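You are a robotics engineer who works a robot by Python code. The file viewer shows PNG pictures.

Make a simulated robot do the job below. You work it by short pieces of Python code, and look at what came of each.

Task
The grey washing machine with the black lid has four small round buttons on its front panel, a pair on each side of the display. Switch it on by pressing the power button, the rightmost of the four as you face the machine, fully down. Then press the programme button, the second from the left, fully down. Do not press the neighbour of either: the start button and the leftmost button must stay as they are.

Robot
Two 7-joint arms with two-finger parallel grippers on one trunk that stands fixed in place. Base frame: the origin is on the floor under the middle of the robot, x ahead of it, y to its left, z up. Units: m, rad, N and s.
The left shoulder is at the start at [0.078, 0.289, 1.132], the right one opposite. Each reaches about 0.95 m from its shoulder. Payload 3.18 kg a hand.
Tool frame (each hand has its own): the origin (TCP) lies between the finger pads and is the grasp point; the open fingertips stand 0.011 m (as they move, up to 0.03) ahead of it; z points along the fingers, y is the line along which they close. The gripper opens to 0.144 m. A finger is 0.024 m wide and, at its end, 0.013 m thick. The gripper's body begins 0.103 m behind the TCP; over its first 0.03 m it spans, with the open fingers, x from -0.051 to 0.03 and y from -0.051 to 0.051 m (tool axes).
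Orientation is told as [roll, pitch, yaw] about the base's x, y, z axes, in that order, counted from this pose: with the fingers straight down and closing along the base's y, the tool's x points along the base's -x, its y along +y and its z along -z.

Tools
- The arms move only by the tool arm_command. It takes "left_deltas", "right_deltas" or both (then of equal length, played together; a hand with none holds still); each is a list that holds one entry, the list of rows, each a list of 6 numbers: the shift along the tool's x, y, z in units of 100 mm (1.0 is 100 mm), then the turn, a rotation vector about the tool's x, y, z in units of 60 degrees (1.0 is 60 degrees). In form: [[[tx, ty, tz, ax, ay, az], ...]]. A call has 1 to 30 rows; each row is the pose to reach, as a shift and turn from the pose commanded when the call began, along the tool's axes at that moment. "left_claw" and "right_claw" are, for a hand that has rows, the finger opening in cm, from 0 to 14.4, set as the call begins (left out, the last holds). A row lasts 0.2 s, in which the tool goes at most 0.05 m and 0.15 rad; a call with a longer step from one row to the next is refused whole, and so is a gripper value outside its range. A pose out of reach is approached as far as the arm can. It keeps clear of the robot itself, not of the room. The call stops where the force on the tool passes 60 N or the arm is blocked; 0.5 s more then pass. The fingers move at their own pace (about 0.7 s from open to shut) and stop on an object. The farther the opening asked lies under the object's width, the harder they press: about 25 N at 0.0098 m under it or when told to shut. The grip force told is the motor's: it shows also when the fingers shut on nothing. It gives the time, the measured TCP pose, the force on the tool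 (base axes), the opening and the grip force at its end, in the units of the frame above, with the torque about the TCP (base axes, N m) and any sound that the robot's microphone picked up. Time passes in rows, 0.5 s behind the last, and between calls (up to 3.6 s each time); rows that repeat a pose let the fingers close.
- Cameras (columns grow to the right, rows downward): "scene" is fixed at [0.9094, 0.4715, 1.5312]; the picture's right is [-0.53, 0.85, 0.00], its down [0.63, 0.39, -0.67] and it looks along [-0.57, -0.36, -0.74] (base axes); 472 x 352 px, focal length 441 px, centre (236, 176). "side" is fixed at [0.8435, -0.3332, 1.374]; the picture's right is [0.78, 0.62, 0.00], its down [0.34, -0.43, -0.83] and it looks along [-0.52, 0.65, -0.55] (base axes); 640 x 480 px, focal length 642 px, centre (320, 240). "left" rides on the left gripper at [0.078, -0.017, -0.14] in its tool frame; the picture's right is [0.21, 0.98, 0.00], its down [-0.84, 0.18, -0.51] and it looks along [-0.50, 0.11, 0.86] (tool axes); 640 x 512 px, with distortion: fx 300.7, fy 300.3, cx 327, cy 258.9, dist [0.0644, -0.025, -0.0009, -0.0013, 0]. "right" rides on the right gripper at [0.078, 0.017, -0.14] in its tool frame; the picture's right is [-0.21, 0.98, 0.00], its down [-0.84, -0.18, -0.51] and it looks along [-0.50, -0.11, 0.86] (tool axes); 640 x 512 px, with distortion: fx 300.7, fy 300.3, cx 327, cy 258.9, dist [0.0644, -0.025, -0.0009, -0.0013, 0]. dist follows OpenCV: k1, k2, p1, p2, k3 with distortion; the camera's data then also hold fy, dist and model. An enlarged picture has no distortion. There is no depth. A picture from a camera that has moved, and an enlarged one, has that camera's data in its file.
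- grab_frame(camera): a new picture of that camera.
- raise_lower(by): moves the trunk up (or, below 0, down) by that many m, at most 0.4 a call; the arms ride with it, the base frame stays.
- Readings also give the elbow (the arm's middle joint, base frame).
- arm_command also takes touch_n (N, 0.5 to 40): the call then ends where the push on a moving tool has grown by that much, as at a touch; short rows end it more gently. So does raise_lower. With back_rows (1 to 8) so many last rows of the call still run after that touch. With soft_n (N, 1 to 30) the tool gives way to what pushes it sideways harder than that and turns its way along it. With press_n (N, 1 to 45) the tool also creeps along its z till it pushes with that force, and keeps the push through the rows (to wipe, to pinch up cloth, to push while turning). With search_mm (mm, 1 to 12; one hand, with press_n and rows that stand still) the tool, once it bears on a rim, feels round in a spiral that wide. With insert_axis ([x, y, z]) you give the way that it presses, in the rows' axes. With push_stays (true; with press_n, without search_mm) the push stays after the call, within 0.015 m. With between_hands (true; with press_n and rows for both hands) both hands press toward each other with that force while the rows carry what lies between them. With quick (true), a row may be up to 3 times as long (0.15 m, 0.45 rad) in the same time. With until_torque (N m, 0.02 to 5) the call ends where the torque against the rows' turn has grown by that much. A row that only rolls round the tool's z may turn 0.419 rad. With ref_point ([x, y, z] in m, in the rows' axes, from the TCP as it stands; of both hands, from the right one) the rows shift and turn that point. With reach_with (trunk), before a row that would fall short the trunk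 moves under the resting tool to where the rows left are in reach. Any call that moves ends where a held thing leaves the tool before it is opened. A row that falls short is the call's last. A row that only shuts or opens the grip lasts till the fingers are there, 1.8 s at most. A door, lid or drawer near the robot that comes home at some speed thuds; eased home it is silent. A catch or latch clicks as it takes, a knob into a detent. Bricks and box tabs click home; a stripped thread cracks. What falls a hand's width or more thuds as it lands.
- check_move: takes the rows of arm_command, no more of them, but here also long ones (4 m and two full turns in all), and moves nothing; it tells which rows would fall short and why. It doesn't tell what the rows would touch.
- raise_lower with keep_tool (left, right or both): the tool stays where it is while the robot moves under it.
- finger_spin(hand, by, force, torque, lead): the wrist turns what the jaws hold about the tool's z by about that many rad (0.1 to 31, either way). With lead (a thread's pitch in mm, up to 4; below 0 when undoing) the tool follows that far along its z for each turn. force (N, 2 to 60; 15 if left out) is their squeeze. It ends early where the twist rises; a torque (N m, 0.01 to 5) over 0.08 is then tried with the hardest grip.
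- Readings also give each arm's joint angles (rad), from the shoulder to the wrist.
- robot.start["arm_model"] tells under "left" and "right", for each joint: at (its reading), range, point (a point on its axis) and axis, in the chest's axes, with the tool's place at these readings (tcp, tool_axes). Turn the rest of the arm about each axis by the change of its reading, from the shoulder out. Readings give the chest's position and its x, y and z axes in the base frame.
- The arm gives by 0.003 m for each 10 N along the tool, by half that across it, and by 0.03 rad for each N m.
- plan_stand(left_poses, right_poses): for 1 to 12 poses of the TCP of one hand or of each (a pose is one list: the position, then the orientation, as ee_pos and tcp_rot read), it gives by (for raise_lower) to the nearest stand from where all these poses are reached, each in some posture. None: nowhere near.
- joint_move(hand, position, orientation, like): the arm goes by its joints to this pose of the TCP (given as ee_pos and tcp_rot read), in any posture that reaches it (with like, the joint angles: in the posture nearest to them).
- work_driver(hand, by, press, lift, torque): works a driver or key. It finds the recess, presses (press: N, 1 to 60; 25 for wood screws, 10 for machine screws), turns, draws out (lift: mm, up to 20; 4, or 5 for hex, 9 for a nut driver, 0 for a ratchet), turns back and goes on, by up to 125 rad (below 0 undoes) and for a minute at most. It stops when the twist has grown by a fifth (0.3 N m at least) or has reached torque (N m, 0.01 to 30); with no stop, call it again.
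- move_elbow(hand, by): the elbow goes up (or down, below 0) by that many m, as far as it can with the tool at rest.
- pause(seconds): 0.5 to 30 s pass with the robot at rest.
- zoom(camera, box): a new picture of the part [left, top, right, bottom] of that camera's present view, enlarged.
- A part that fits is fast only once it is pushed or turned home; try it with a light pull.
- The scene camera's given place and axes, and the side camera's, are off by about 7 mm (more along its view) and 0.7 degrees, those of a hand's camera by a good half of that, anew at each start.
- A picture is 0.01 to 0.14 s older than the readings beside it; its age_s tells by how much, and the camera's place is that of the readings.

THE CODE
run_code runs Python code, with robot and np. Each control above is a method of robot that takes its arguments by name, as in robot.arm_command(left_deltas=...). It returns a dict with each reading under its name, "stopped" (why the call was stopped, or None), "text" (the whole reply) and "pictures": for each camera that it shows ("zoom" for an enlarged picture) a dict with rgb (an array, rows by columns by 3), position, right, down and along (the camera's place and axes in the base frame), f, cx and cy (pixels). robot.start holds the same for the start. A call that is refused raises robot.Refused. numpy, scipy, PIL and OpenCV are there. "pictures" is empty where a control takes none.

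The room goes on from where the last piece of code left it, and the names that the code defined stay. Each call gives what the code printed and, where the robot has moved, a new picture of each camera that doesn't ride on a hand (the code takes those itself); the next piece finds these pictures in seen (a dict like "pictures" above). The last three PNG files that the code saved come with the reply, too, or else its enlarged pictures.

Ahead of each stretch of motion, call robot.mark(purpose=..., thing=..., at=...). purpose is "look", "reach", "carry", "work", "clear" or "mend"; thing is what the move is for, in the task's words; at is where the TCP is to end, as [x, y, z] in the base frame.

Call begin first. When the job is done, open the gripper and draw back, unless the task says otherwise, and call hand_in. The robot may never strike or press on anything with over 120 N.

Request:
begin()

```text
The code runs in /workdir/runs/start0.
clock: 0.0
left_ee_pos: [0.4709, 0.439, 1.1225]
left_tcp_rot: [0.0, -0.001, -0.002]
left_ft_force: [0.1, -1.1, 0.1]
left_wrist_torque: [0.0, 0.0, 0.0]
left_width: 0.1442
left_grip_force: 0.1
left_joint angles: [-0.058, 2.279, 0.391, 1.798, 2.861, -1.852, 1.012]
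left_elbow: [0.1528, 0.5565, 1.3668]
right_ee_pos: [0.4905, -0.066, 1.1332]
right_tcp_rot: [0.0, -0.002, -0.001]
right_ft_force: [0.0, 0.0, 0.4]
right_wrist_torque: [0.04, 0.02, -0.02]
right_width: 0.1435
right_grip_force: 0.1
right_joint angles: [2.344, 0.326, -1.688, 1.602, -1.641, 2.025, -2.552]
right_elbow: [0.3674, -0.3775, 1.3386]
trunk travel left (down, up): [-0.214, 0.155]
chest position: [0.0584, 0.0, 1.1348]
chest axes: [[0.9908, -0.0004, -0.135], [0.0004, 1.0, 0.0], [0.135, -0.0001, 0.9908]]
at 0 s; pictures: scene, side
```

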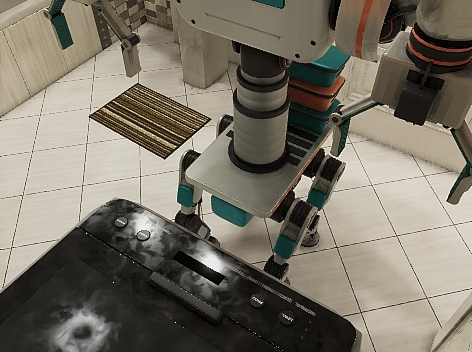

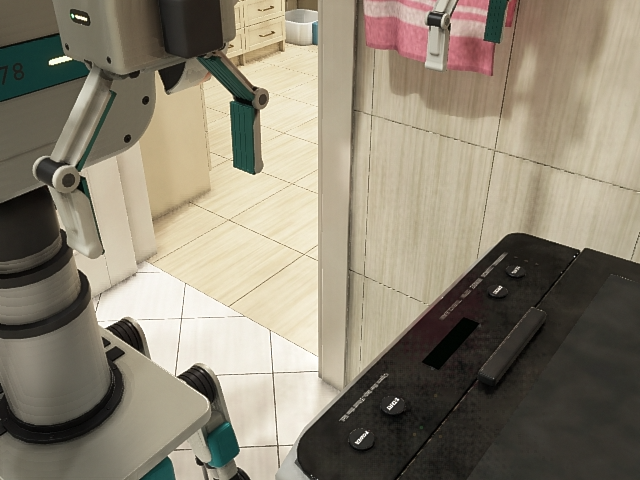

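```python
from PIL import Image
import cv2
print(robot.start.keys())
print(robot.start['text'])
def save(p,name):
    Image.fromarray(np.asarray(p['rgb']).astype(np.uint8)).save(name)
def info(p):
    print({k:(np.round(v,4).tolist() if k not in('model',) else v) for k,v in p.items() if k!='rgb'}, np.asarray(p['rgb']).shape)
L=robot.grab_frame(camera='left')['pictures']['left']; save(L,'L.png'); info(L)
R=robot.grab_frame(camera='right')['pictures']['right']; save(R,'R.png'); info(R)
for k,p in robot.start['pictures'].items(): print(k); info(p)
```

```text
dict_keys(['stopped', 'text', 'clock', 'left_ee_pos', 'left_tcp_rot', 'left_ft_force', 'left_wrist_torque', 'left_width', 'left_grip_force', 'left_joint angles', 'left_elbow', 'right_ee_pos', 'right_tcp_rot', 'right_ft_force', 'right_wrist_torque', 'right_width', 'right_grip_force', 'right_joint angles', 'right_elbow', 'trunk travel left (down, up)', 'chest position', 'chest axes', 'pictures', 'arm_model'])
clock: 0.0
left_ee_pos: [0.4709, 0.439, 1.1225]
left_tcp_rot: [0.0, -0.001, -0.002]
left_ft_force: [0.1, -1.1, 0.1]
left_wrist_torque: [0.0, 0.0, 0.0]
left_width: 0.1442
left_grip_force: 0.1
left_joint angles: [-0.058, 2.279, 0.391, 1.798, 2.861, -1.852, 1.012]
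left_elbow: [0.1528, 0.5565, 1.3668]
right_ee_pos: [0.4905, -0.066, 1.1332]
right_tcp_rot: [0.0, -0.002, -0.001]
right_ft_force: [0.0, 0.0, 0.4]
right_wrist_torque: [0.04, 0.02, -0.02]
right_width: 0.1435
right_grip_force: 0.1
right_joint angles: [2.344, 0.326, -1.688, 1.602, -1.641, 2.025, -2.552]
right_elbow: [0.3674, -0.3775, 1.3386]
trunk travel left (down, up): [-0.214, 0.155]
chest position: [0.0584, 0.0, 1.1348]
chest axes: [[0.9908, -0.0004, -0.135], [0.0004, 1.0, 0.0], [0.135, -0.0001, 0.9908]]
{'position': [0.3909, 0.4229, 1.2609], 'right': [-0.2081, 0.9781, 0.0], 'down': [0.8422, 0.1791, 0.5087], 'along': [0.4976, 0.1058, -0.8609], 'f': 300.7, 'cx': 327.0, 'cy': 258.9, 'fy': 300.3, 'dist': [0.0644, -0.025, -0.0009, -0.0013, 0.0], 'model': 'radial', 'age_s': 0.045} (512, 640, 3)
{'position': [0.4137, -0.0475, 1.2725], 'right': [0.211, 0.9775, -0.0001], 'down': [0.8426, -0.1818, 0.5069], 'along': [0.4954, -0.1071, -0.8621], 'f': 300.7, 'cx': 327.0, 'cy': 258.9, 'fy': 300.3, 'dist': [0.0644, -0.025, -0.0009, -0.0013, 0.0], 'model': 'radial', 'age_s': 0.03} (512, 640, 3)
scene
{'position': [0.9094, 0.4715, 1.5312], 'right': [-0.5292, 0.8485, 0.0], 'down': [0.6283, 0.3919, -0.6721], 'along': [-0.5703, -0.3557, -0.7405], 'f': 440.6, 'cx': 236.0, 'cy': 176.0, 'age_s': 0.078} (352, 472, 3)
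right
{'position': [0.4137, -0.0475, 1.2725], 'right': [0.211, 0.9775, -0.0001], 'down': [0.8426, -0.1818, 0.5069], 'along': [0.4954, -0.1071, -0.8621], 'f': 300.7, 'cx': 327.0, 'cy': 258.9, 'fy': 300.3, 'dist': [0.0644, -0.025, -0.0009, -0.0013, 0.0], 'model': 'radial', 'age_s': 0.03} (512, 640, 3)
left
{'position': [0.3909, 0.4229, 1.2609], 'right': [-0.2081, 0.9781, 0.0], 'down': [0.8422, 0.1791, 0.5087], 'along': [0.4976, 0.1058, -0.8609], 'f': 300.7, 'cx': 327.0, 'cy': 258.9, 'fy': 300.3, 'dist': [0.0644, -0.025, -0.0009, -0.0013, 0.0], 'model': 'radial', 'age_s': 0.045} (512, 640, 3)
side
{'position': [0.8435, -0.3332, 1.374], 'right': [0.7831, 0.6219, 0.0], 'down': [0.3427, -0.4315, -0.8345], 'along': [-0.519, 0.6535, -0.551], 'f': 642.5, 'cx': 320.0, 'cy': 240.0, 'age_s': 0.068} (480, 640, 3)
at 0 s; pictures: L.png, R.png
```

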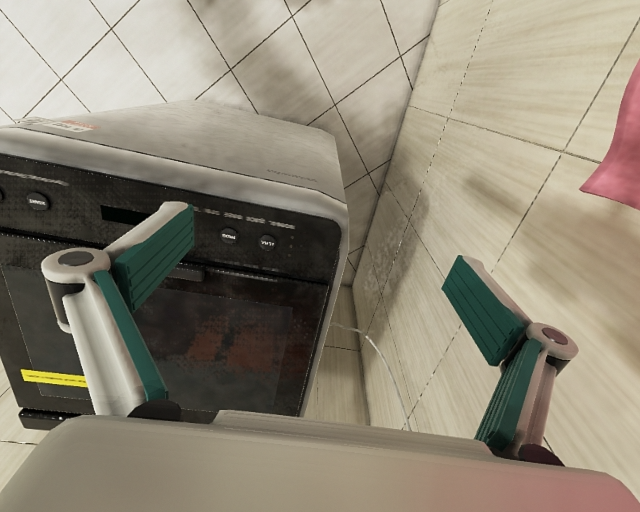

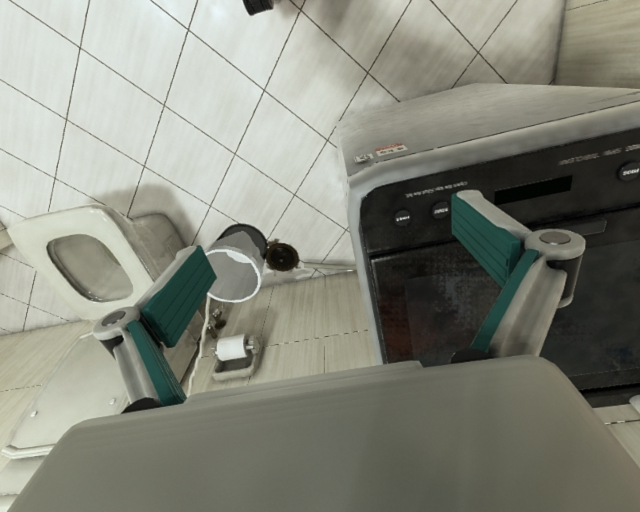

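```python
Z={}
def zoom(cam,box,name):
    p=robot.zoom(camera=cam,box=box)['pictures']['zoom']; Z[name]=p; save(p,name+'.png'); info(p); return p
zoom('side',[330,370,440,470],'side_a')
zoom('side',[460,235,560,315],'side_b')
zoom('scene',[95,195,175,255],'scene_a')
```

```text
{'position': [0.8435, -0.3332, 1.374], 'right': [0.7831, 0.6219, 0.0], 'down': [0.3427, -0.4315, -0.8345], 'along': [-0.519, 0.6535, -0.551], 'f': 3084.0, 'cx': 8.0, 'cy': -624.0, 'age_s': 0.068} (480, 640, 3)
{'position': [0.8435, -0.3332, 1.374], 'right': [0.7831, 0.6219, 0.0], 'down': [0.3427, -0.4315, -0.8345], 'along': [-0.519, 0.6535, -0.551], 'f': 3855.0, 'cx': -820.0, 'cy': 30.0, 'age_s': 0.068} (480, 640, 3)
{'position': [0.9094, 0.4715, 1.5312], 'right': [-0.5292, 0.8485, 0.0], 'down': [0.6283, 0.3919, -0.6721], 'along': [-0.5703, -0.3557, -0.7405], 'f': 2585.1, 'cx': 828.5, 'cy': -111.5, 'age_s': 0.078} (352, 472, 3)
at 0 s; pictures: side_a.png, side_b.png, scene_a.png
```

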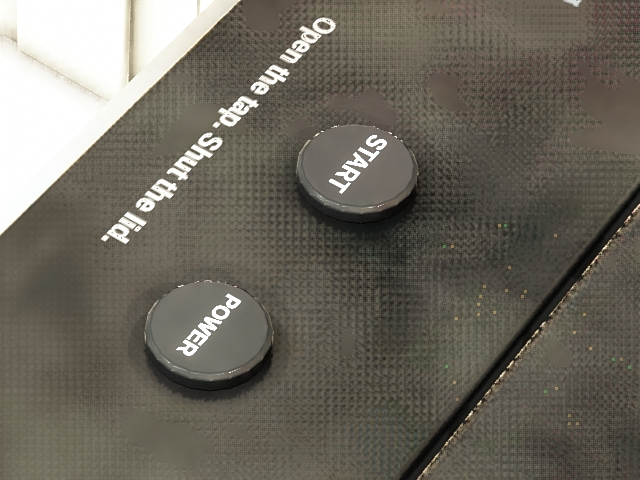

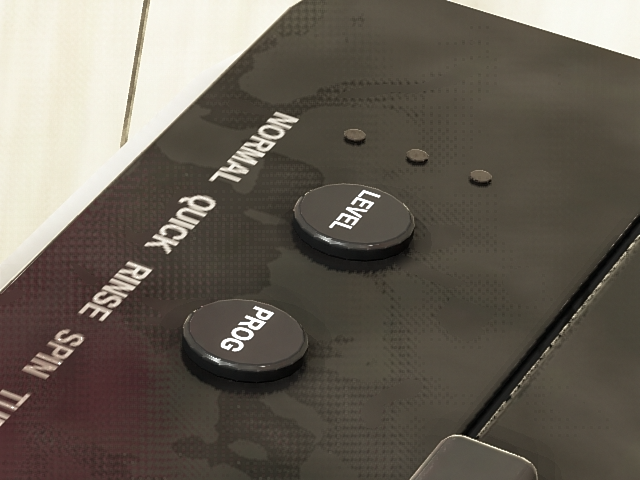

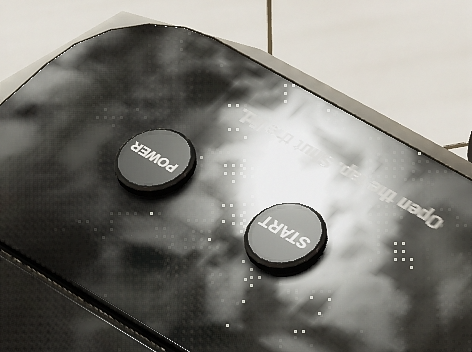

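```python
zoom('scene',[232,280,312,340],'scene_b')
zoom('left',[200,205,300,275],'left_b')
zoom('right',[375,175,475,245],'right_a')
```

```text
{'position': [0.9094, 0.4715, 1.5312], 'right': [-0.5292, 0.8485, 0.0], 'down': [0.6283, 0.3919, -0.6721], 'along': [-0.5703, -0.3557, -0.7405], 'f': 2585.1, 'cx': 24.8, 'cy': -610.1, 'age_s': 0.078} (352, 472, 3)
{'position': [0.3909, 0.4229, 1.2609], 'right': [-0.2081, 0.9781, 0.0], 'down': [0.8422, 0.1791, 0.5087], 'along': [0.4976, 0.1058, -0.8609], 'f': 1953.0, 'cx': 814.6, 'cy': 378.3, 'age_s': 0.045} (512, 640, 3)
{'position': [0.4137, -0.0475, 1.2725], 'right': [0.211, 0.9775, -0.0001], 'down': [0.8426, -0.1818, 0.5069], 'along': [0.4954, -0.1071, -0.8621], 'f': 1954.6, 'cx': -310.6, 'cy': 571.5, 'age_s': 0.03} (512, 640, 3)
at 0 s; pictures: scene_b.png, left_b.png, right_a.png
```

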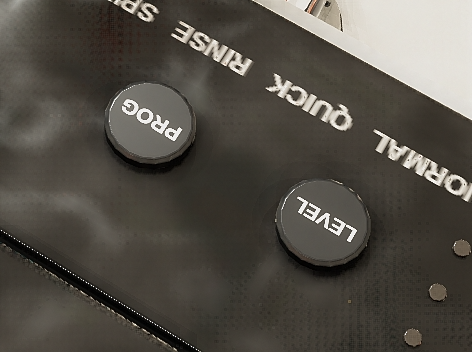

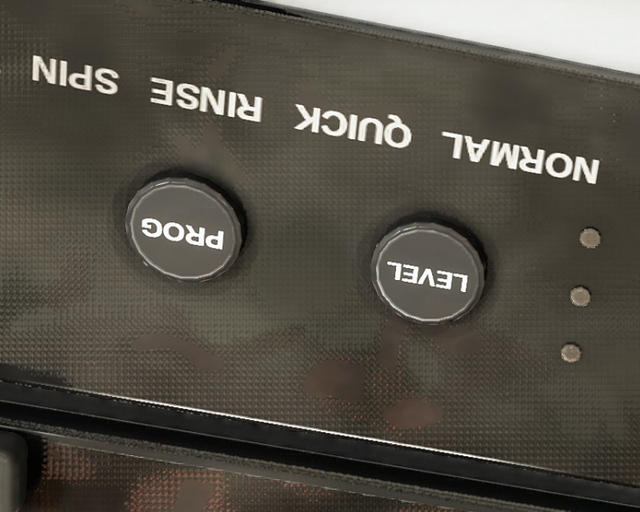

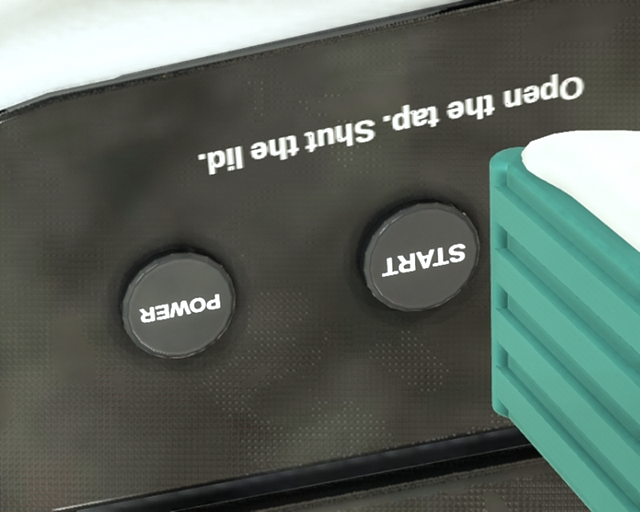

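```python
def ray(p,uv):
    d=np.array(p['along'])+np.array(p['right'])*(uv[0]-p['cx'])/p['f']+np.array(p['down'])*(uv[1]-p['cy'])/p.get('fy',p['f'])
    return np.array(p['position'],float), d/np.linalg.norm(d)
def tri(rs):
    A=np.zeros((3,3));b=np.zeros(3)
    for o,d in rs:
        M=np.eye(3)-np.outer(d,d);A+=M;b+=M@o
    x=np.linalg.solve(A,b)
    return x,[round(float(np.linalg.norm(np.cross(x-o,d))),4) for o,d in rs]
obs={'POWER':[('side_a',(209,330)),('scene_a',(155,157)),('right_a',(180,307))],
'START':[('side_a',(357,167)),('scene_a',(285,234)),('right_a',(423,258))],
'PROG':[('side_b',(245,334)),('scene_b',(150,119)),('left_b',(183,232))],
'LEVEL':[('side_b',(354,215)),('scene_b',(323,219)),('left_b',(428,275))]}
B={}
for k,o in obs.items():
    rs=[ray(Z[n],uv) for n,uv in o]
    x,e=tri(rs);B[k]=x;print(k,x.round(4),e)
    for i,j in((0,1),(0,2),(1,2)):
        x,e=tri([rs[i],rs[j]]);print('   ',i,j,x.round(4),e)
zoom('left',[0,160,100,240],'left_c')
zoom('right',[560,130,640,210],'right_c')
zoom('side',[300,220,640,480],'side_c')
```

```text
POWER [0.6079 0.0259 0.8565] [0.0038, 0.0038, 0.0006]
    0 1 [0.6079 0.0263 0.8567] [0.0038, 0.0038]
    0 2 [0.6101 0.0268 0.8529] [0.001, 0.001]
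    1 2 [0.6056 0.0258 0.8591] [0.0013, 0.0013]
START [0.6082 0.081  0.8567] [0.0036, 0.0031, 0.0013]
    0 1 [0.6088 0.0816 0.8578] [0.0033, 0.0033]
    0 2 [0.61   0.0824 0.8532] [0.0016, 0.0016]
    1 2 [0.606  0.0801 0.858 ] [0.001, 0.001]
PROG [0.6121 0.3244 0.8632] [0.0029, 0.0033, 0.0008]
    0 1 [0.6115 0.325  0.8622] [0.003, 0.003]
    0 2 [0.6142 0.3237 0.8616] [0.0005, 0.0005]
    1 2 [0.6105 0.3254 0.8674] [0.0005, 0.0005]
LEVEL [0.6122 0.3793 0.8631] [0.0028, 0.0029, 0.0001]
    0 1 [0.6121 0.3793 0.863 ] [0.0028, 0.0028]
    0 2 [0.614  0.3794 0.8612] [0.0006, 0.0006]
    1 2 [0.6105 0.3796 0.8664] [0.0, 0.0]
{'position': [0.3909, 0.4229, 1.2609], 'right': [-0.2081, 0.9781, 0.0], 'down': [0.8422, 0.1791, 0.5087], 'along': [0.4976, 0.1058, -0.8609], 'f': 1978.1, 'cx': 2071.2, 'cy': 629.3, 'age_s': 0.045} (512, 640, 3)
{'position': [0.4137, -0.0475, 1.2725], 'right': [0.211, 0.9775, -0.0001], 'down': [0.8426, -0.1818, 0.5069], 'along': [0.4954, -0.1071, -0.8621], 'f': 1976.1, 'cx': -1414.7, 'cy': 820.1, 'age_s': 0.03} (512, 640, 3)
{'position': [0.8435, -0.3332, 1.374], 'right': [0.7831, 0.6219, 0.0], 'down': [0.3427, -0.4315, -0.8345], 'along': [-0.519, 0.6535, -0.551], 'f': 1186.2, 'cx': 49.2, 'cy': 36.9, 'age_s': 0.068} (480, 640, 3)
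at 0 s; pictures: left_c.png, right_c.png, side_c.png
```

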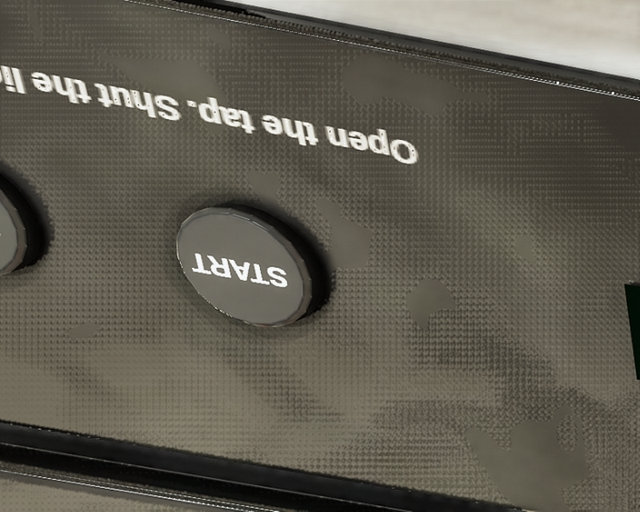

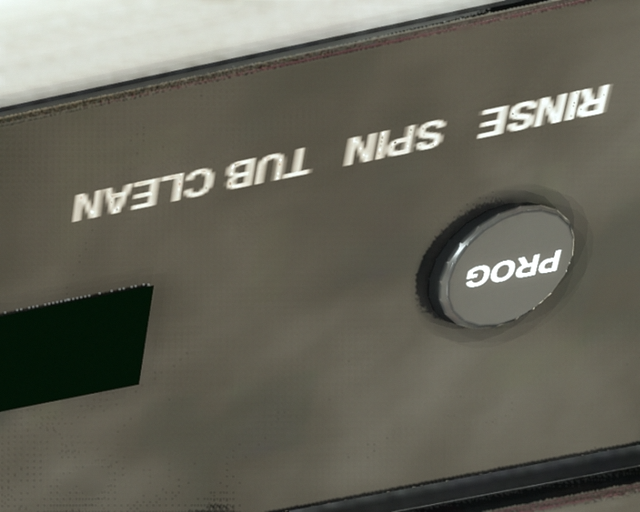

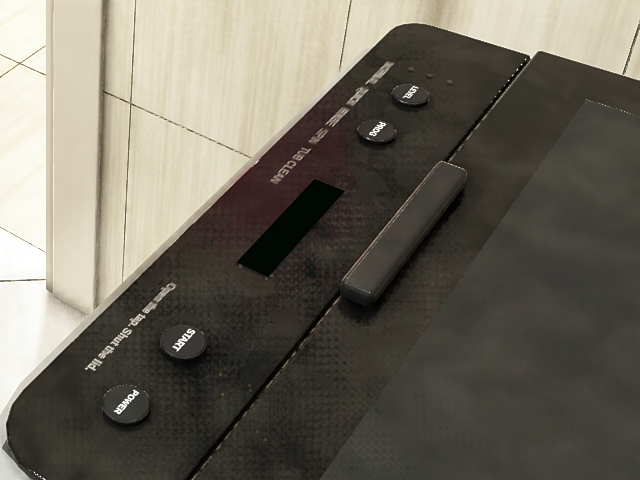

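```python
from scipy.optimize import least_squares
from scipy.spatial.transform import Rotation as Rot
obs['START'].append(('left_c',(241,267)))
obs['PROG'].append(('right_c',(513,266)))
obs['d1']=[('side_b',(354,134)),('scene_b',(461,247)),('left_b',(590,238))]
obs['d2']=[('side_b',(417,155)),('scene_b',(437,291)),('left_b',(580,296))]
obs['d3']=[('side_b',(480,176)),('scene_b',(413,337)),('left_b',(570,353))]
obs['dot']=[('side_a',(104,238)),('right_a',(201,157))]
obs['O']=[('side_a',(324,27)),('right_a',(570,88)),('left_c',(403,152)),('scene_a',(434,222))]
cams=['side','scene','left','right']
sig={'side':(0.007,0.012),'scene':(0.007,0.012),'left':(0.004,0.007),'right':(0.004,0.007)}
def proj(p,X,dp=np.zeros(3),dr=np.zeros(3)):
    Rm=Rot.from_rotvec(dr).as_matrix()
    v=X-(np.array(p['position'])+dp)
    r,d,a=[Rm@np.array(p[k]) for k in('right','down','along')]
    return np.array([p['cx']+p['f']*(v@r)/(v@a),p['cy']+p.get('fy',p['f'])*(v@d)/(v@a)])
names=list(obs)
X0=np.array([tri([ray(Z[n],uv) for n,uv in obs[k]])[0] for k in names])
def res(q):
    C=q[:24].reshape(4,6);X=q[24:].reshape(-1,3);r=[]
    for i,c in enumerate(cams):
        r+=list(C[i,:3]/sig[c][0]*1.7)+list(C[i,3:]/sig[c][1]*1.7)
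    for k,x in zip(names,X):
        for n,uv in obs[k]:
            i=cams.index(n.split('_')[0])
            r+=list((proj(Z[n],x,C[i,:3],C[i,3:])-uv)/2.0)
    return np.array(r)
s=least_squares(res,np.r_[np.zeros(24),X0.ravel()])
cov=np.linalg.inv(s.jac.T@s.jac)
print(s.cost); C=s.x[:24].reshape(4,6);print(C.round(4))
for j,k in enumerate(names):
    B[k]=s.x[24+3*j:27+3*j];print(k,B[k].round(4),np.sqrt(np.diag(cov))[24+3*j:27+3*j].round(4))
print(robot.start['arm_model'])
```

```text
11.174607734208667
[[-0.0034  0.0058 -0.0025 -0.0044  0.0022  0.0026]
 [ 0.0038  0.0035  0.0065 -0.0016 -0.0008  0.0061]
 [-0.0008 -0.0017 -0.004   0.0039  0.0035 -0.0023]
 [ 0.0007 -0.0014  0.0027  0.0014 -0.0023 -0.0032]]
POWER [0.6096 0.0236 0.8599] [0.002  0.002  0.0031]
START [0.6095 0.0784 0.8602] [0.002  0.0019 0.003 ]
PROG [0.6095 0.3235 0.8595] [0.002  0.002  0.0031]
LEVEL [0.6094 0.3786 0.8592] [0.0021 0.0021 0.0032]
d1 [0.5944 0.4136 0.8555] [0.0021 0.0022 0.0034]
d2 [0.6095 0.4136 0.8561] [0.0021 0.0022 0.0033]
d3 [0.6246 0.4136 0.8569] [0.0021 0.0022 0.0033]
dot [0.5765 0.0321 0.856 ] [0.002  0.002  0.0031]
O [0.5787 0.1127 0.8553] [0.0019 0.0019 0.003 ]
{'left': {'at': [-0.05777, 2.27975, 0.39026, 1.79839, 2.8599, -1.85145, 1.01194], 'range': [[-1.15192, 2.96706], [-0.40143, 2.56563], [-2.56563, 2.56563], [0.03491, 2.51327], [-2.86234, 2.86234], [-2.86234, 2.86234], [-3.00197, 3.00197]], 'point': [[0.02, 0.2156, 0.0], [0.02, 0.2886, 0.0], [0.0241, 0.3715, 0.071], [0.0631, 0.5571, 0.2439], [0.1684, 0.5341, 0.2742], [0.3757, 0.4398, 0.293], [0.3832, 0.4399, 0.2385]], 'axis': [[0.0, -1.0, 0.0], [0.9983, 0.0, -0.0578], [-0.0376, -0.759, -0.65], [0.3392, 0.6021, -0.7227], [-0.9072, 0.4126, -0.082], [-0.7958, -0.459, 0.395], [-0.1366, -0.0004, 0.9906]], 'slides': [False, False,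 False, False, False, False, False], 'tcp': [0.41, 0.44, 0.0443], 'tool_axes': [[-0.9906, 0.0006, -0.1366], [0.0005, 1.0, 0.0005], [0.1366, 0.0004, -0.9906]]}, 'right': {'at': [2.34415, 0.32585, -1.68791, 1.60169, -1.64043, 2.02371, -2.55185], 'range': [[-1.15192, 2.96706], [-0.40143, 2.56563], [-2.56563, 2.56563], [0.03491, 2.51327], [-2.86234, 2.86234], [-2.86234, 2.86234], [-3.00197, 3.00197]], 'point': [[0.02, -0.2156, 0.0], [0.02, -0.2886, 0.0], [0.094, -0.3235, 0.0723], [0.2764, -0.3757, 0.2452], [0.3289, -0.2826, 0.2787], [0.3947, -0.0654, 0.3057], [0.4021, -0.0654, 0.2512]], 'axis': [[0.0, -1.0, 0.0], [0.6986, 0.0, -0.7155], [0.6779, -0.32, 0.6618], [-0.667, 0.1107, 0.7367], [0.2879, 0.9504, 0.1179], [-0.4094, 0.7198, -0.5606], [0.135, 0.0, -0.9909]], 'slides': [False, False, False, False, False, False, False], 'tcp': [0.4285, -0.0654, 0.057], 'tool_axes': [[-0.9909, 0.0004, -0.135], [0.0003, 1.0, 0.0], [0.135, 0.0, -0.9909]]}}
at 0 s; pictures: none, as the robot has not moved
```

```python
def und(p,uv):
    K=np.array([[p['f'],0,p['cx']],[0,p.get('fy',p['f']),p['cy']],[0,0,1]])
    return cv2.undistortPoints(np.array([[uv]],float),K,np.array(p.get('dist',[0]*5),float),P=K)[0,0]
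def onz(p,uv,z):
    o,d=ray(p,und(p,uv));return o+d*(z-o[2])/d[2]
for uv in[(440,2),(410,100),(385,190),(352,290)]:print(onz(L,uv,0).round(3))
S=robot.start['pictures']['side']
for uv in[(345,388),(320,378),(155,258)]:print(onz(S,uv,0).round(3))
# button diameter
print('dia',np.linalg.norm(onz(Z['side_a'],(144,335),.86)-onz(Z['side_a'],(274,335),.86)))
def Rtool(rpy): return Rot.from_euler('xyz',rpy).as_matrix()@np.diag([-1.,1,-1])
def row(p0,R0,p,R): return list(R0.T@(np.array(p)-p0)/0.1)+list(Rot.from_matrix(R0.T@R).as_rotvec()/np.radians(60))
st=robot.start
pR=np.array(st['right_ee_pos']);RR=Rtool(st['right_tcp_rot']);pL=np.array(st['left_ee_pos']);RL=Rtool(st['left_tcp_rot'])
D=Rtool([0,0,0])
print(robot.check_move(right_deltas=[[row(pR,RR,p,D) for p in([.61,.024,.93],[.61,.024,.87],[.61,.024,.93],[.61,.17,.93],[.61,.3235,.93],[.61,.3235,.87])]])['text'])
print(robot.check_move(left_deltas=[[row(pL,RL,p,D) for p in([.61,.3235,.93],[.61,.3235,.87])]])['text'])
zoom('side',[190,80,300,190],'f1');zoom('side',[30,160,140,270],'f2');zoom('scene',[30,0,160,90],'f3')
```

```text
[0.122 0.732 0.   ]
[0.396 0.735 0.   ]
[0.734 0.749 0.   ]
[1.276 0.744 0.   ]
[0.086 0.736 0.   ]
[0.005 0.722 0.   ]
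[-0.856  0.819  0.   ]
dia 0.02673267312630125
right hand would fall short: row 4, 5, 6 (row 4: the arm would meet the robot's body; short by 0.049 m and 0.0 rad; no clear posture reaches the last pose from here; with reach_with the robot looks for a place from which the rows are in reach)
every row is in reach
{'position': [0.8435, -0.3332, 1.374], 'right': [0.7831, 0.6219, 0.0], 'down': [0.3427, -0.4315, -0.8345], 'along': [-0.519, 0.6535, -0.551], 'f': 2803.7, 'cx': 647.3, 'cy': 698.2, 'age_s': 0.068} (480, 640, 3)
{'position': [0.8435, -0.3332, 1.374], 'right': [0.7831, 0.6219, 0.0], 'down': [0.3427, -0.4315, -0.8345], 'along': [-0.519, 0.6535, -0.551], 'f': 2803.7, 'cx': 1345.5, 'cy': 349.1, 'age_s': 0.068} (480, 640, 3)
{'position': [0.9094, 0.4715, 1.5312], 'right': [-0.5292, 0.8485, 0.0], 'down': [0.6283, 0.3919, -0.6721], 'along': [-0.5703, -0.3557, -0.7405], 'f': 1599.9, 'cx': 747.9, 'cy': 639.0, 'age_s': 0.078} (352, 472, 3)
at 0 s; pictures: scene, side, f1.png, f2.png, f3.png
```

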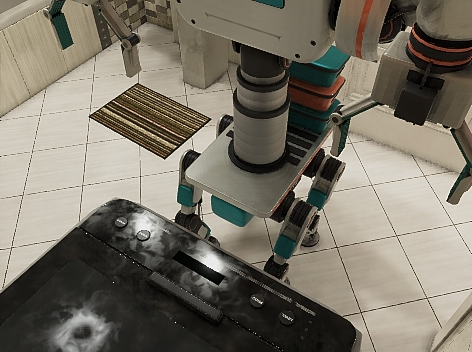

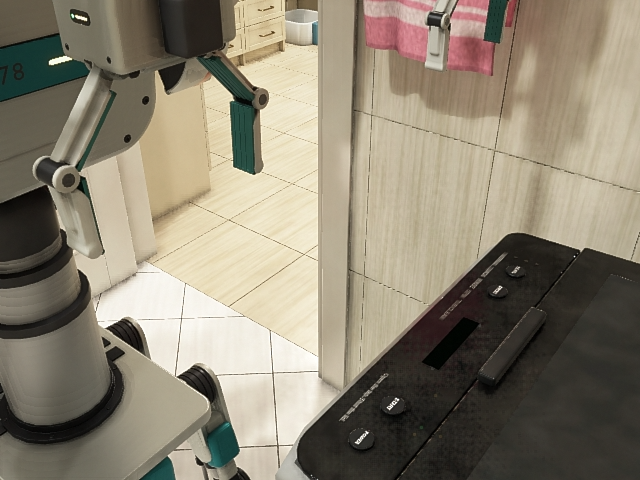

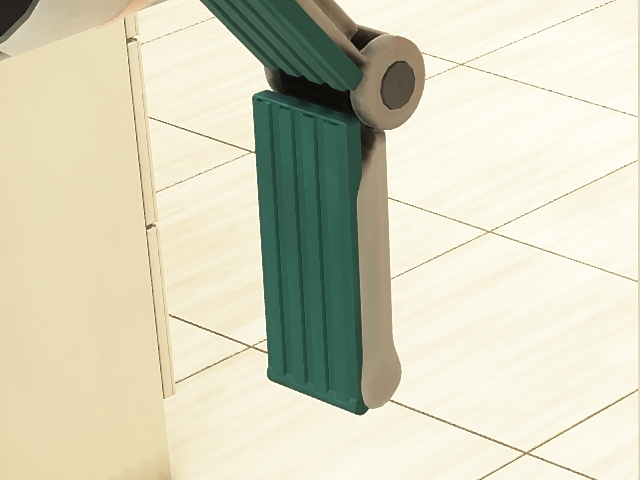

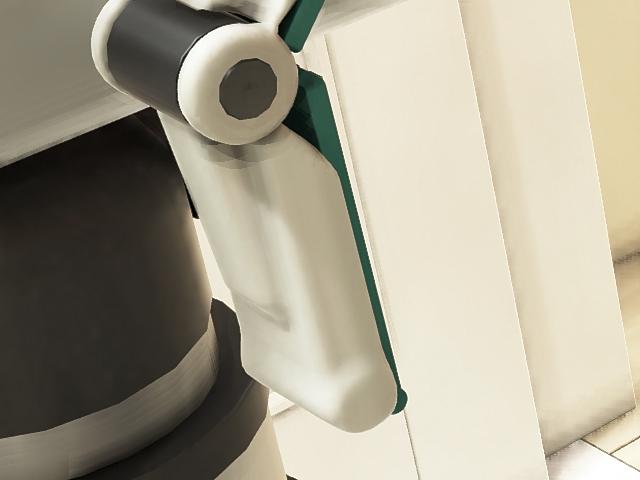

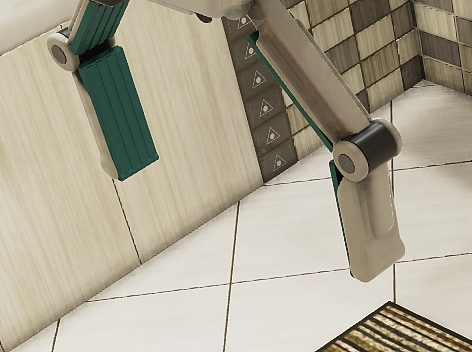

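```python
cmd={'right':(pR.copy(),RR.copy()),'left':(pL.copy(),RL.copy())}
def bez(p0,c,p1,n):
    t=np.arange(1,n+1)/n; s=(1-np.cos(np.pi*t))/2
    return [(1-u)**2*p0+2*u*(1-u)*c+u*u*p1 for u in s],s
def rows_to(hand,pts,s,R1):
    p0,R0=cmd[hand]; rv=Rot.from_matrix(R0.T@R1).as_rotvec()
    return [row(p0,R0,p,R0@Rot.from_rotvec(rv*u).as_matrix()) for p,u in zip(pts,s)]
goal=np.array([B['POWER'][0],B['POWER'][1],0.915])
pts,s_=bez(pR,goal+[0,0,0.10],goal,11)
print(max(np.linalg.norm(np.diff(np.vstack([pR]+pts),axis=0),axis=1)))
robot.mark(purpose='reach',thing='power button',at=goal.tolist())
r=robot.arm_command(right_deltas=[rows_to('right',pts,s_,D)],right_claw=0)
print(r['text']);cmd['right']=(goal.copy(),D.copy())
R2=robot.grab_frame(camera='right')['pictures']['right'];save(R2,'R2.png')
zoom('side',[290,320,450,480],'side_d');zoom('scene',[70,150,190,260],'scene_d')
```

```text
0.04008698194788338
clock: 2.9
left_ee_pos: [0.4709, 0.439, 1.1226]
left_tcp_rot: [0.0, -0.001, -0.002]
left_ft_force: [0.7, 0.3, 0.6]
left_wrist_torque: [-0.01, -0.02, 0.0]
left_width: 0.1442
left_grip_force: 0.2
left_joint angles: [-0.059, 2.279, 0.391, 1.798, 2.861, -1.852, 1.012]
left_elbow: [0.1528, 0.5565, 1.3668]
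right_ee_pos: [0.6099, 0.0232, 0.914]
right_tcp_rot: [0.0, 0.0, -0.002]
right_ft_force: [0.3, -0.5, -0.2]
right_wrist_torque: [0.04, 0.04, 0.01]
right_width: 0.0
right_grip_force: 20.1
right_joint angles: [1.936, 0.012, -1.841, 1.176, -1.77, 1.703, -2.55]
right_elbow: [0.4343, -0.263, 1.2056]
right joints allow a turn about the tool's z of: [5.934, -0.349]
trunk travel left (down, up): [-0.214, 0.155]
chest position: [0.0584, 0.0, 1.1348]
chest axes: [[0.9909, 0.0, -0.135], [0.0, 1.0, 0.0], [0.135, 0.0, 0.9909]]
{'position': [0.8435, -0.3332, 1.374], 'right': [0.7831, 0.6219, 0.0], 'down': [0.3427, -0.4315, -0.8345], 'along': [-0.519, 0.6535, -0.551], 'f': 1927.5, 'cx': 170.0, 'cy': -240.0, 'age_s': 0.109} (480, 640, 3)
{'position': [0.9094, 0.4715, 1.5312], 'right': [-0.5292, 0.8485, 0.0], 'down': [0.6283, 0.3919, -0.6721], 'along': [-0.5703, -0.3557, -0.7405], 'f': 1410.1, 'cx': 575.2, 'cy': 83.2, 'age_s': 0.052} (352, 472, 3)
at 3 s; pictures: scene, side, R2.png, side_d.png, scene_d.png
```

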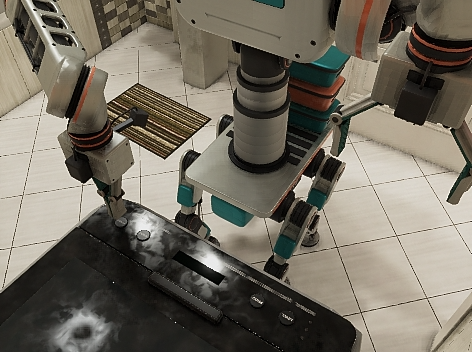

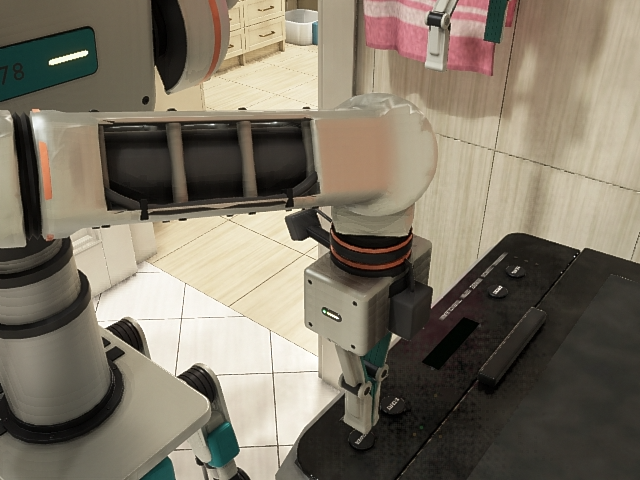

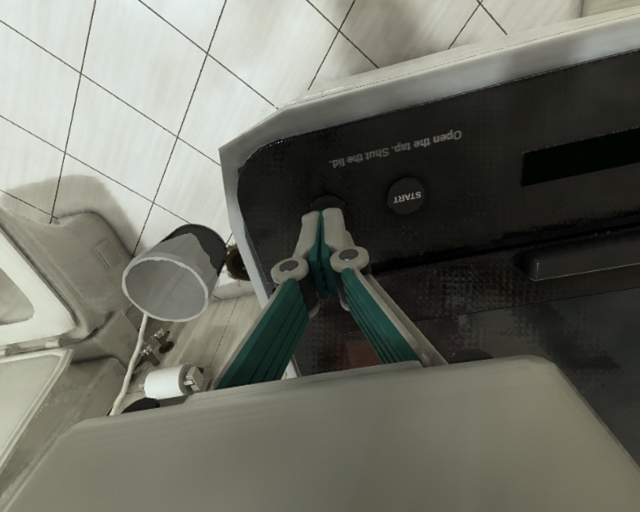

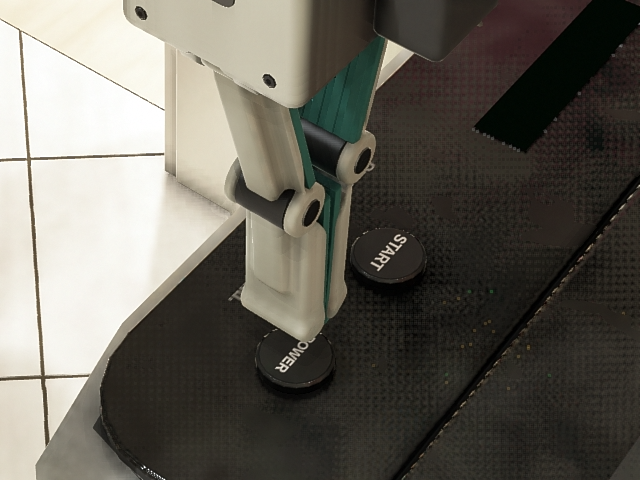

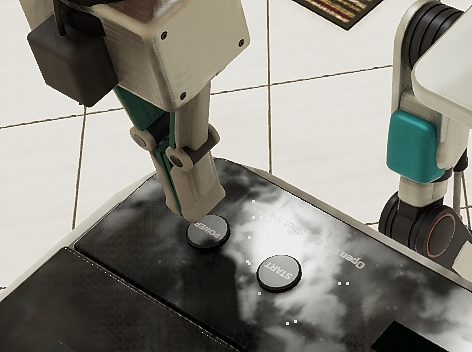

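```python
def overlay(name,tcp,btn,tipoff=0.03):
    p=Z[name];i=cams.index(name.split('_')[0]);im=np.ascontiguousarray(np.asarray(p['rgb']).astype(np.uint8)).copy()
    P=lambda X:tuple(np.round(proj(p,np.array(X),C[i,:3],C[i,3:])).astype(int).tolist())
    c=np.array(tcp)-[0,0,tipoff]
    q=[c+[a*.012,b*.013,0] for a,b in((1,1),(1,-1),(-1,-1),(-1,1))]
    for a in range(4):
        cv2.line(im,P(q[a]),P(q[(a+1)%4]),(255,0,0),1);cv2.line(im,P(q[a]),P(q[a]+[0,0,.03]),(255,0,0),1)
    for a in(1,-1):cv2.line(im,P(c+[a*.012,0,0]),P(c+[a*.012,0,.04]),(255,255,0),1)
    for b in btn:
        for t in np.linspace(0,6.28,40):cv2.circle(im,P(B[b]+[.0135*np.cos(t),.0135*np.sin(t),0]),1,(0,255,0),-1)
    Image.fromarray(im).save(name+'_o.png')
zoom('side',[325,385,425,460],'side_e');zoom('scene',[95,185,175,245],'scene_e');zoom('right',[280,160,440,280],'right_e')
for n in('side_e','scene_e','right_e'):overlay(n,r['right_ee_pos'],['POWER','START'])
```

```text
{'position': [0.8435, -0.3332, 1.374], 'right': [0.7831, 0.6219, 0.0], 'down': [0.3427, -0.4315, -0.8345], 'along': [-0.519, 0.6535, -0.551], 'f': 4112.1, 'cx': -32.0, 'cy': -928.0, 'age_s': 0.109} (480, 640, 3)
{'position': [0.9094, 0.4715, 1.5312], 'right': [-0.5292, 0.8485, 0.0], 'down': [0.6283, 0.3919, -0.6721], 'along': [-0.5703, -0.3557, -0.7405], 'f': 2585.1, 'cx': 828.5, 'cy': -52.8, 'age_s': 0.052} (352, 472, 3)
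{'position': [0.5326, 0.04, 1.0544], 'right': [0.209, 0.9779, 0.0003], 'down': [0.8436, -0.1805, 0.5057], 'along': [0.4946, -0.1054, -0.8627], 'f': 1209.8, 'cx': 188.5, 'cy': 411.0, 'age_s': 0.037} (512, 640, 3)
at 3 s; pictures: side_e_o.png, scene_e_o.png, right_e_o.png
```

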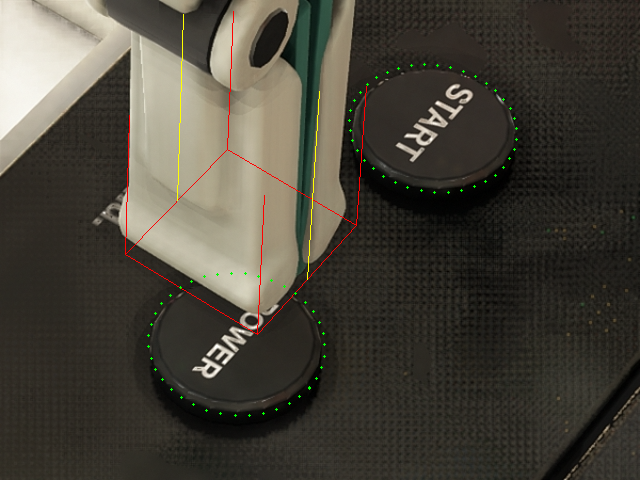

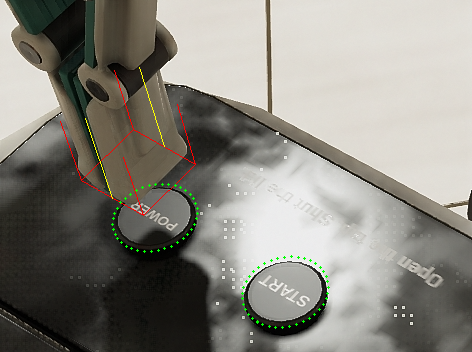

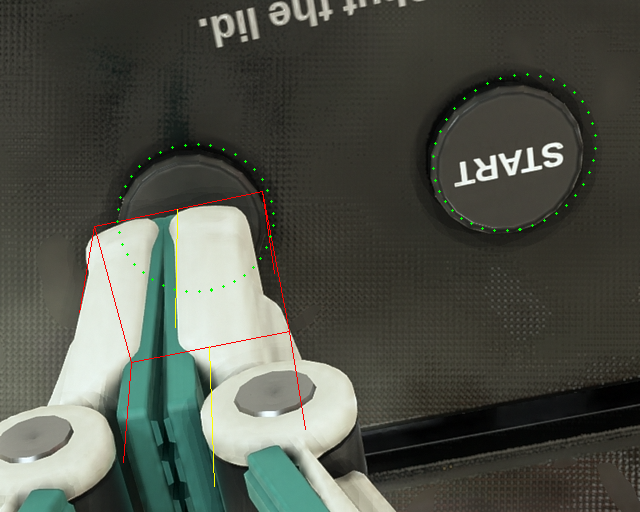

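```python
def zrows(z0,zs): return [[0,0,(z0-z)/0.1,0,0,0] for z in zs]
zs=[.910,.905,.900,.896,.893,.891]+list(np.arange(.8895,.8735,-.0012))
robot.mark(purpose='work',thing='power button',at=[goal[0],goal[1],0.884])
r=robot.arm_command(right_deltas=[zrows(.915,zs)],touch_n=12)
print(r['text'])
zoom('side',[325,395,425,470],'side_f');zoom('scene',[95,190,175,250],'scene_f');zoom('side',[400,230,560,390],'side_g')
```

```text
clock: 6.4
left_ee_pos: [0.4705, 0.4391, 1.1226]
left_tcp_rot: [0.0, -0.001, -0.002]
left_ft_force: [0.1, -0.3, 0.5]
left_wrist_torque: [0.0, 0.0, 0.0]
left_width: 0.1442
left_grip_force: 0.0
left_joint angles: [-0.058, 2.279, 0.391, 1.798, 2.861, -1.852, 1.012]
left_elbow: [0.1528, 0.5565, 1.3668]
right_ee_pos: [0.6084, 0.024, 0.889]
right_tcp_rot: [0.004, -0.008, -0.002]
right_ft_force: [-0.7, 1.1, 3.4]
right_wrist_torque: [0.03, 0.01, 0.0]
right_width: 0.0
right_grip_force: 18.0
right_joint angles: [1.897, 0.014, -1.852, 1.192, -1.789, 1.655, -2.512]
right_elbow: [0.4404, -0.2643, 1.1919]
right joints allow a turn about the tool's z of: [5.934, -0.349]
trunk travel left (down, up): [-0.214, 0.155]
chest position: [0.0582, 0.0001, 1.1346]
chest axes: [[0.9908, 0.0, -0.1351], [0.0, 1.0, -0.0001], [0.1351, 0.0001, 0.9908]]
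heard: click
stopped in row 15 (right hand): the force on the tool changed by as much as was asked; the commanded pose now lies on the row's line, as far along as the tool got
{'position': [0.8435, -0.3332, 1.374], 'right': [0.7831, 0.6219, 0.0], 'down': [0.3427, -0.4315, -0.8345], 'along': [-0.519, 0.6535, -0.551], 'f': 4112.1, 'cx': -32.0, 'cy': -992.0, 'age_s': 0.074} (480, 640, 3)
{'position': [0.9094, 0.4715, 1.5312], 'right': [-0.5292, 0.8485, 0.0], 'down': [0.6283, 0.3919, -0.6721], 'along': [-0.5703, -0.3557, -0.7405], 'f': 2585.1, 'cx': 828.5, 'cy': -82.1, 'age_s': 0.083} (352, 472, 3)
{'position': [0.8435, -0.3332, 1.374], 'right': [0.7831, 0.6219, 0.0], 'down': [0.3427, -0.4315, -0.8345], 'along': [-0.519, 0.6535, -0.551], 'f': 1927.5, 'cx': -160.0, 'cy': 30.0, 'age_s': 0.074} (480, 640, 3)
at 6 s; pictures: scene, side, side_f.png, scene_f.png, side_g.png
```

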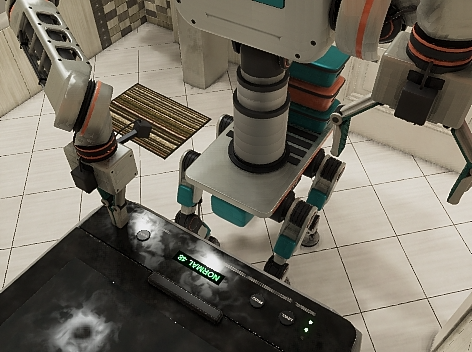

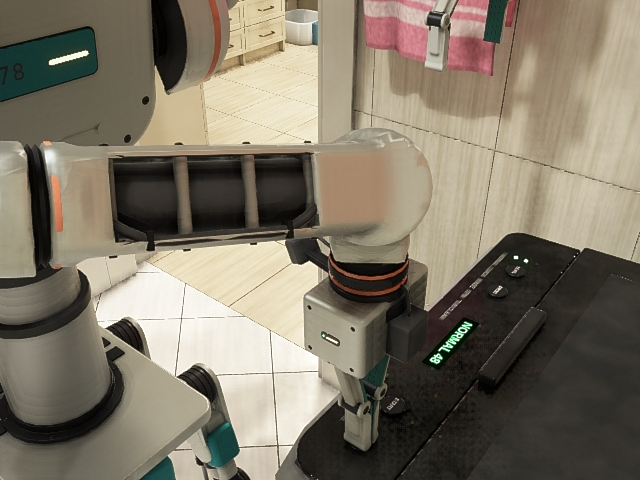

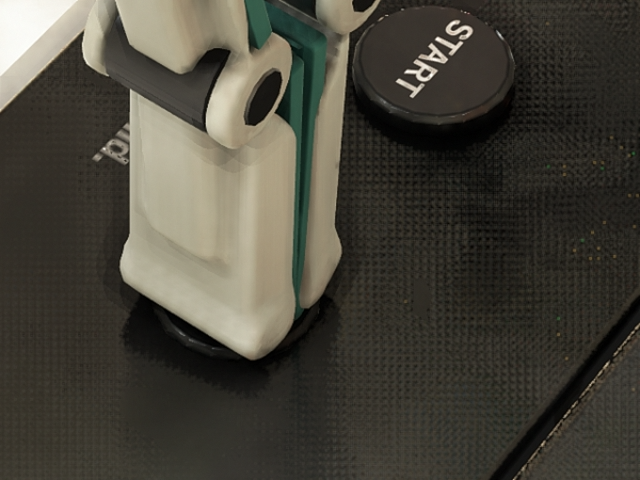

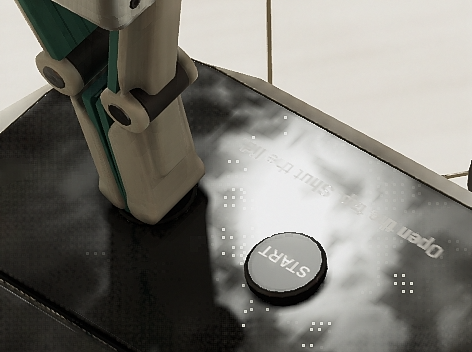

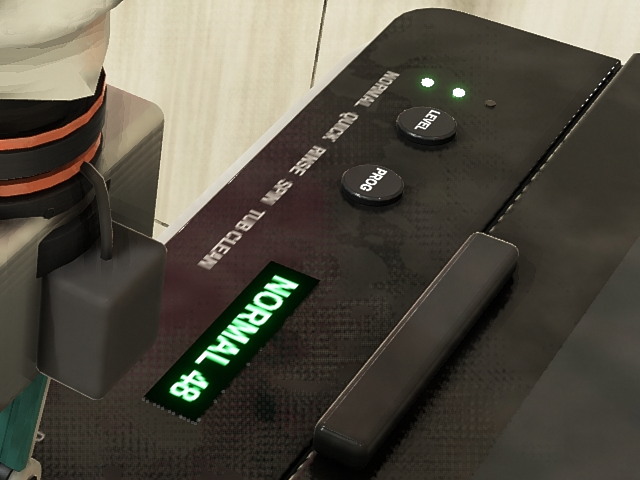

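```python
p0=np.array([goal[0],goal[1],0.888]);cmd['right']=(p0,D.copy())
g=np.array([0.56,-0.02,1.02])
pts,s_=bez(p0,p0+[0,0,0.09],g,7)
robot.mark(purpose='clear',thing='power button',at=g.tolist())
r=robot.arm_command(right_deltas=[rows_to('right',pts,s_,D)],right_claw=0)
print(r['stopped'],r['right_ee_pos'],[l for l in r['text'].splitlines() if 'heard' in l]);cmd['right']=(g,D.copy())
gl=np.array([B['PROG'][0],B['PROG'][1],0.912])
pts,s_=bez(pL,gl+[0,0,0.10],gl,11)
robot.mark(purpose='reach',thing='programme button',at=gl.tolist())
r=robot.arm_command(left_deltas=[rows_to('left',pts,s_,D)],left_claw=0)
print(r['text']);cmd['left']=(gl.copy(),D.copy())
zoom('side',[455,240,555,315],'side_h');zoom('scene',[225,265,305,325],'scene_h');zoom('left',[260,150,420,270],'left_h')
for n in('side_h','scene_h','left_h'):overlay(n,r['left_ee_pos'],['PROG','LEVEL'])
```

```text
None [0.5598, -0.0205, 1.02] []
clock: 11.0
left_ee_pos: [0.6097, 0.3238, 0.9104]
left_tcp_rot: [0.003, 0.0, -0.002]
left_ft_force: [1.5, -0.1, 0.4]
left_wrist_torque: [0.01, 0.02, 0.0]
left_width: 0.0003
left_grip_force: 20.0
left_joint angles: [-0.908, 2.435, 0.871, 1.602, 2.395, -1.477, 1.115]
left_elbow: [0.343, 0.5076, 1.256]
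right_ee_pos: [0.5597, -0.0205, 1.0195]
right_tcp_rot: [0.0, 0.002, -0.003]
right_ft_force: [-0.1, -0.7, 0.0]
right_wrist_torque: [0.0, 0.01, -0.03]
right_width: 0.0
right_grip_force: 19.9
right_joint angles: [2.149, 0.183, -1.782, 1.443, -1.702, 1.827, -2.515]
right_elbow: [0.41, -0.3261, 1.2814]
left joints allow a turn about the tool's z of: [4.189, -1.92]
trunk travel left (down, up): [-0.214, 0.155]
chest position: [0.0592, 0.0004, 1.1321]
chest axes: [[0.9902, 0.0, -0.1395], [0.0, 1.0, -0.0001], [0.1395, 0.0001, 0.9902]]
{'position': [0.8435, -0.3332, 1.374], 'right': [0.7831, 0.6219, 0.0], 'down': [0.3427, -0.4315, -0.8345], 'along': [-0.519, 0.6535, -0.551], 'f': 4112.1, 'cx': -864.0, 'cy': 0.0, 'age_s': 0.105} (480, 640, 3)
{'position': [0.9094, 0.4715, 1.5312], 'right': [-0.5292, 0.8485, 0.0], 'down': [0.6283, 0.3919, -0.6721], 'along': [-0.5703, -0.3557, -0.7405], 'f': 2585.1, 'cx': 65.9, 'cy': -522.1, 'age_s': 0.048} (352, 472, 3)
{'position': [0.5313, 0.3084, 1.0498], 'right': [-0.2067, 0.9784, 0.0037], 'down': [0.8425, 0.176, 0.5092], 'along': [0.4975, 0.1084, -0.8606], 'f': 1208.0, 'cx': 268.0, 'cy': 450.6, 'age_s': 0.049} (512, 640, 3)
at 11 s; pictures: scene, side, side_h_o.png, scene_h_o.png, left_h_o.png
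```

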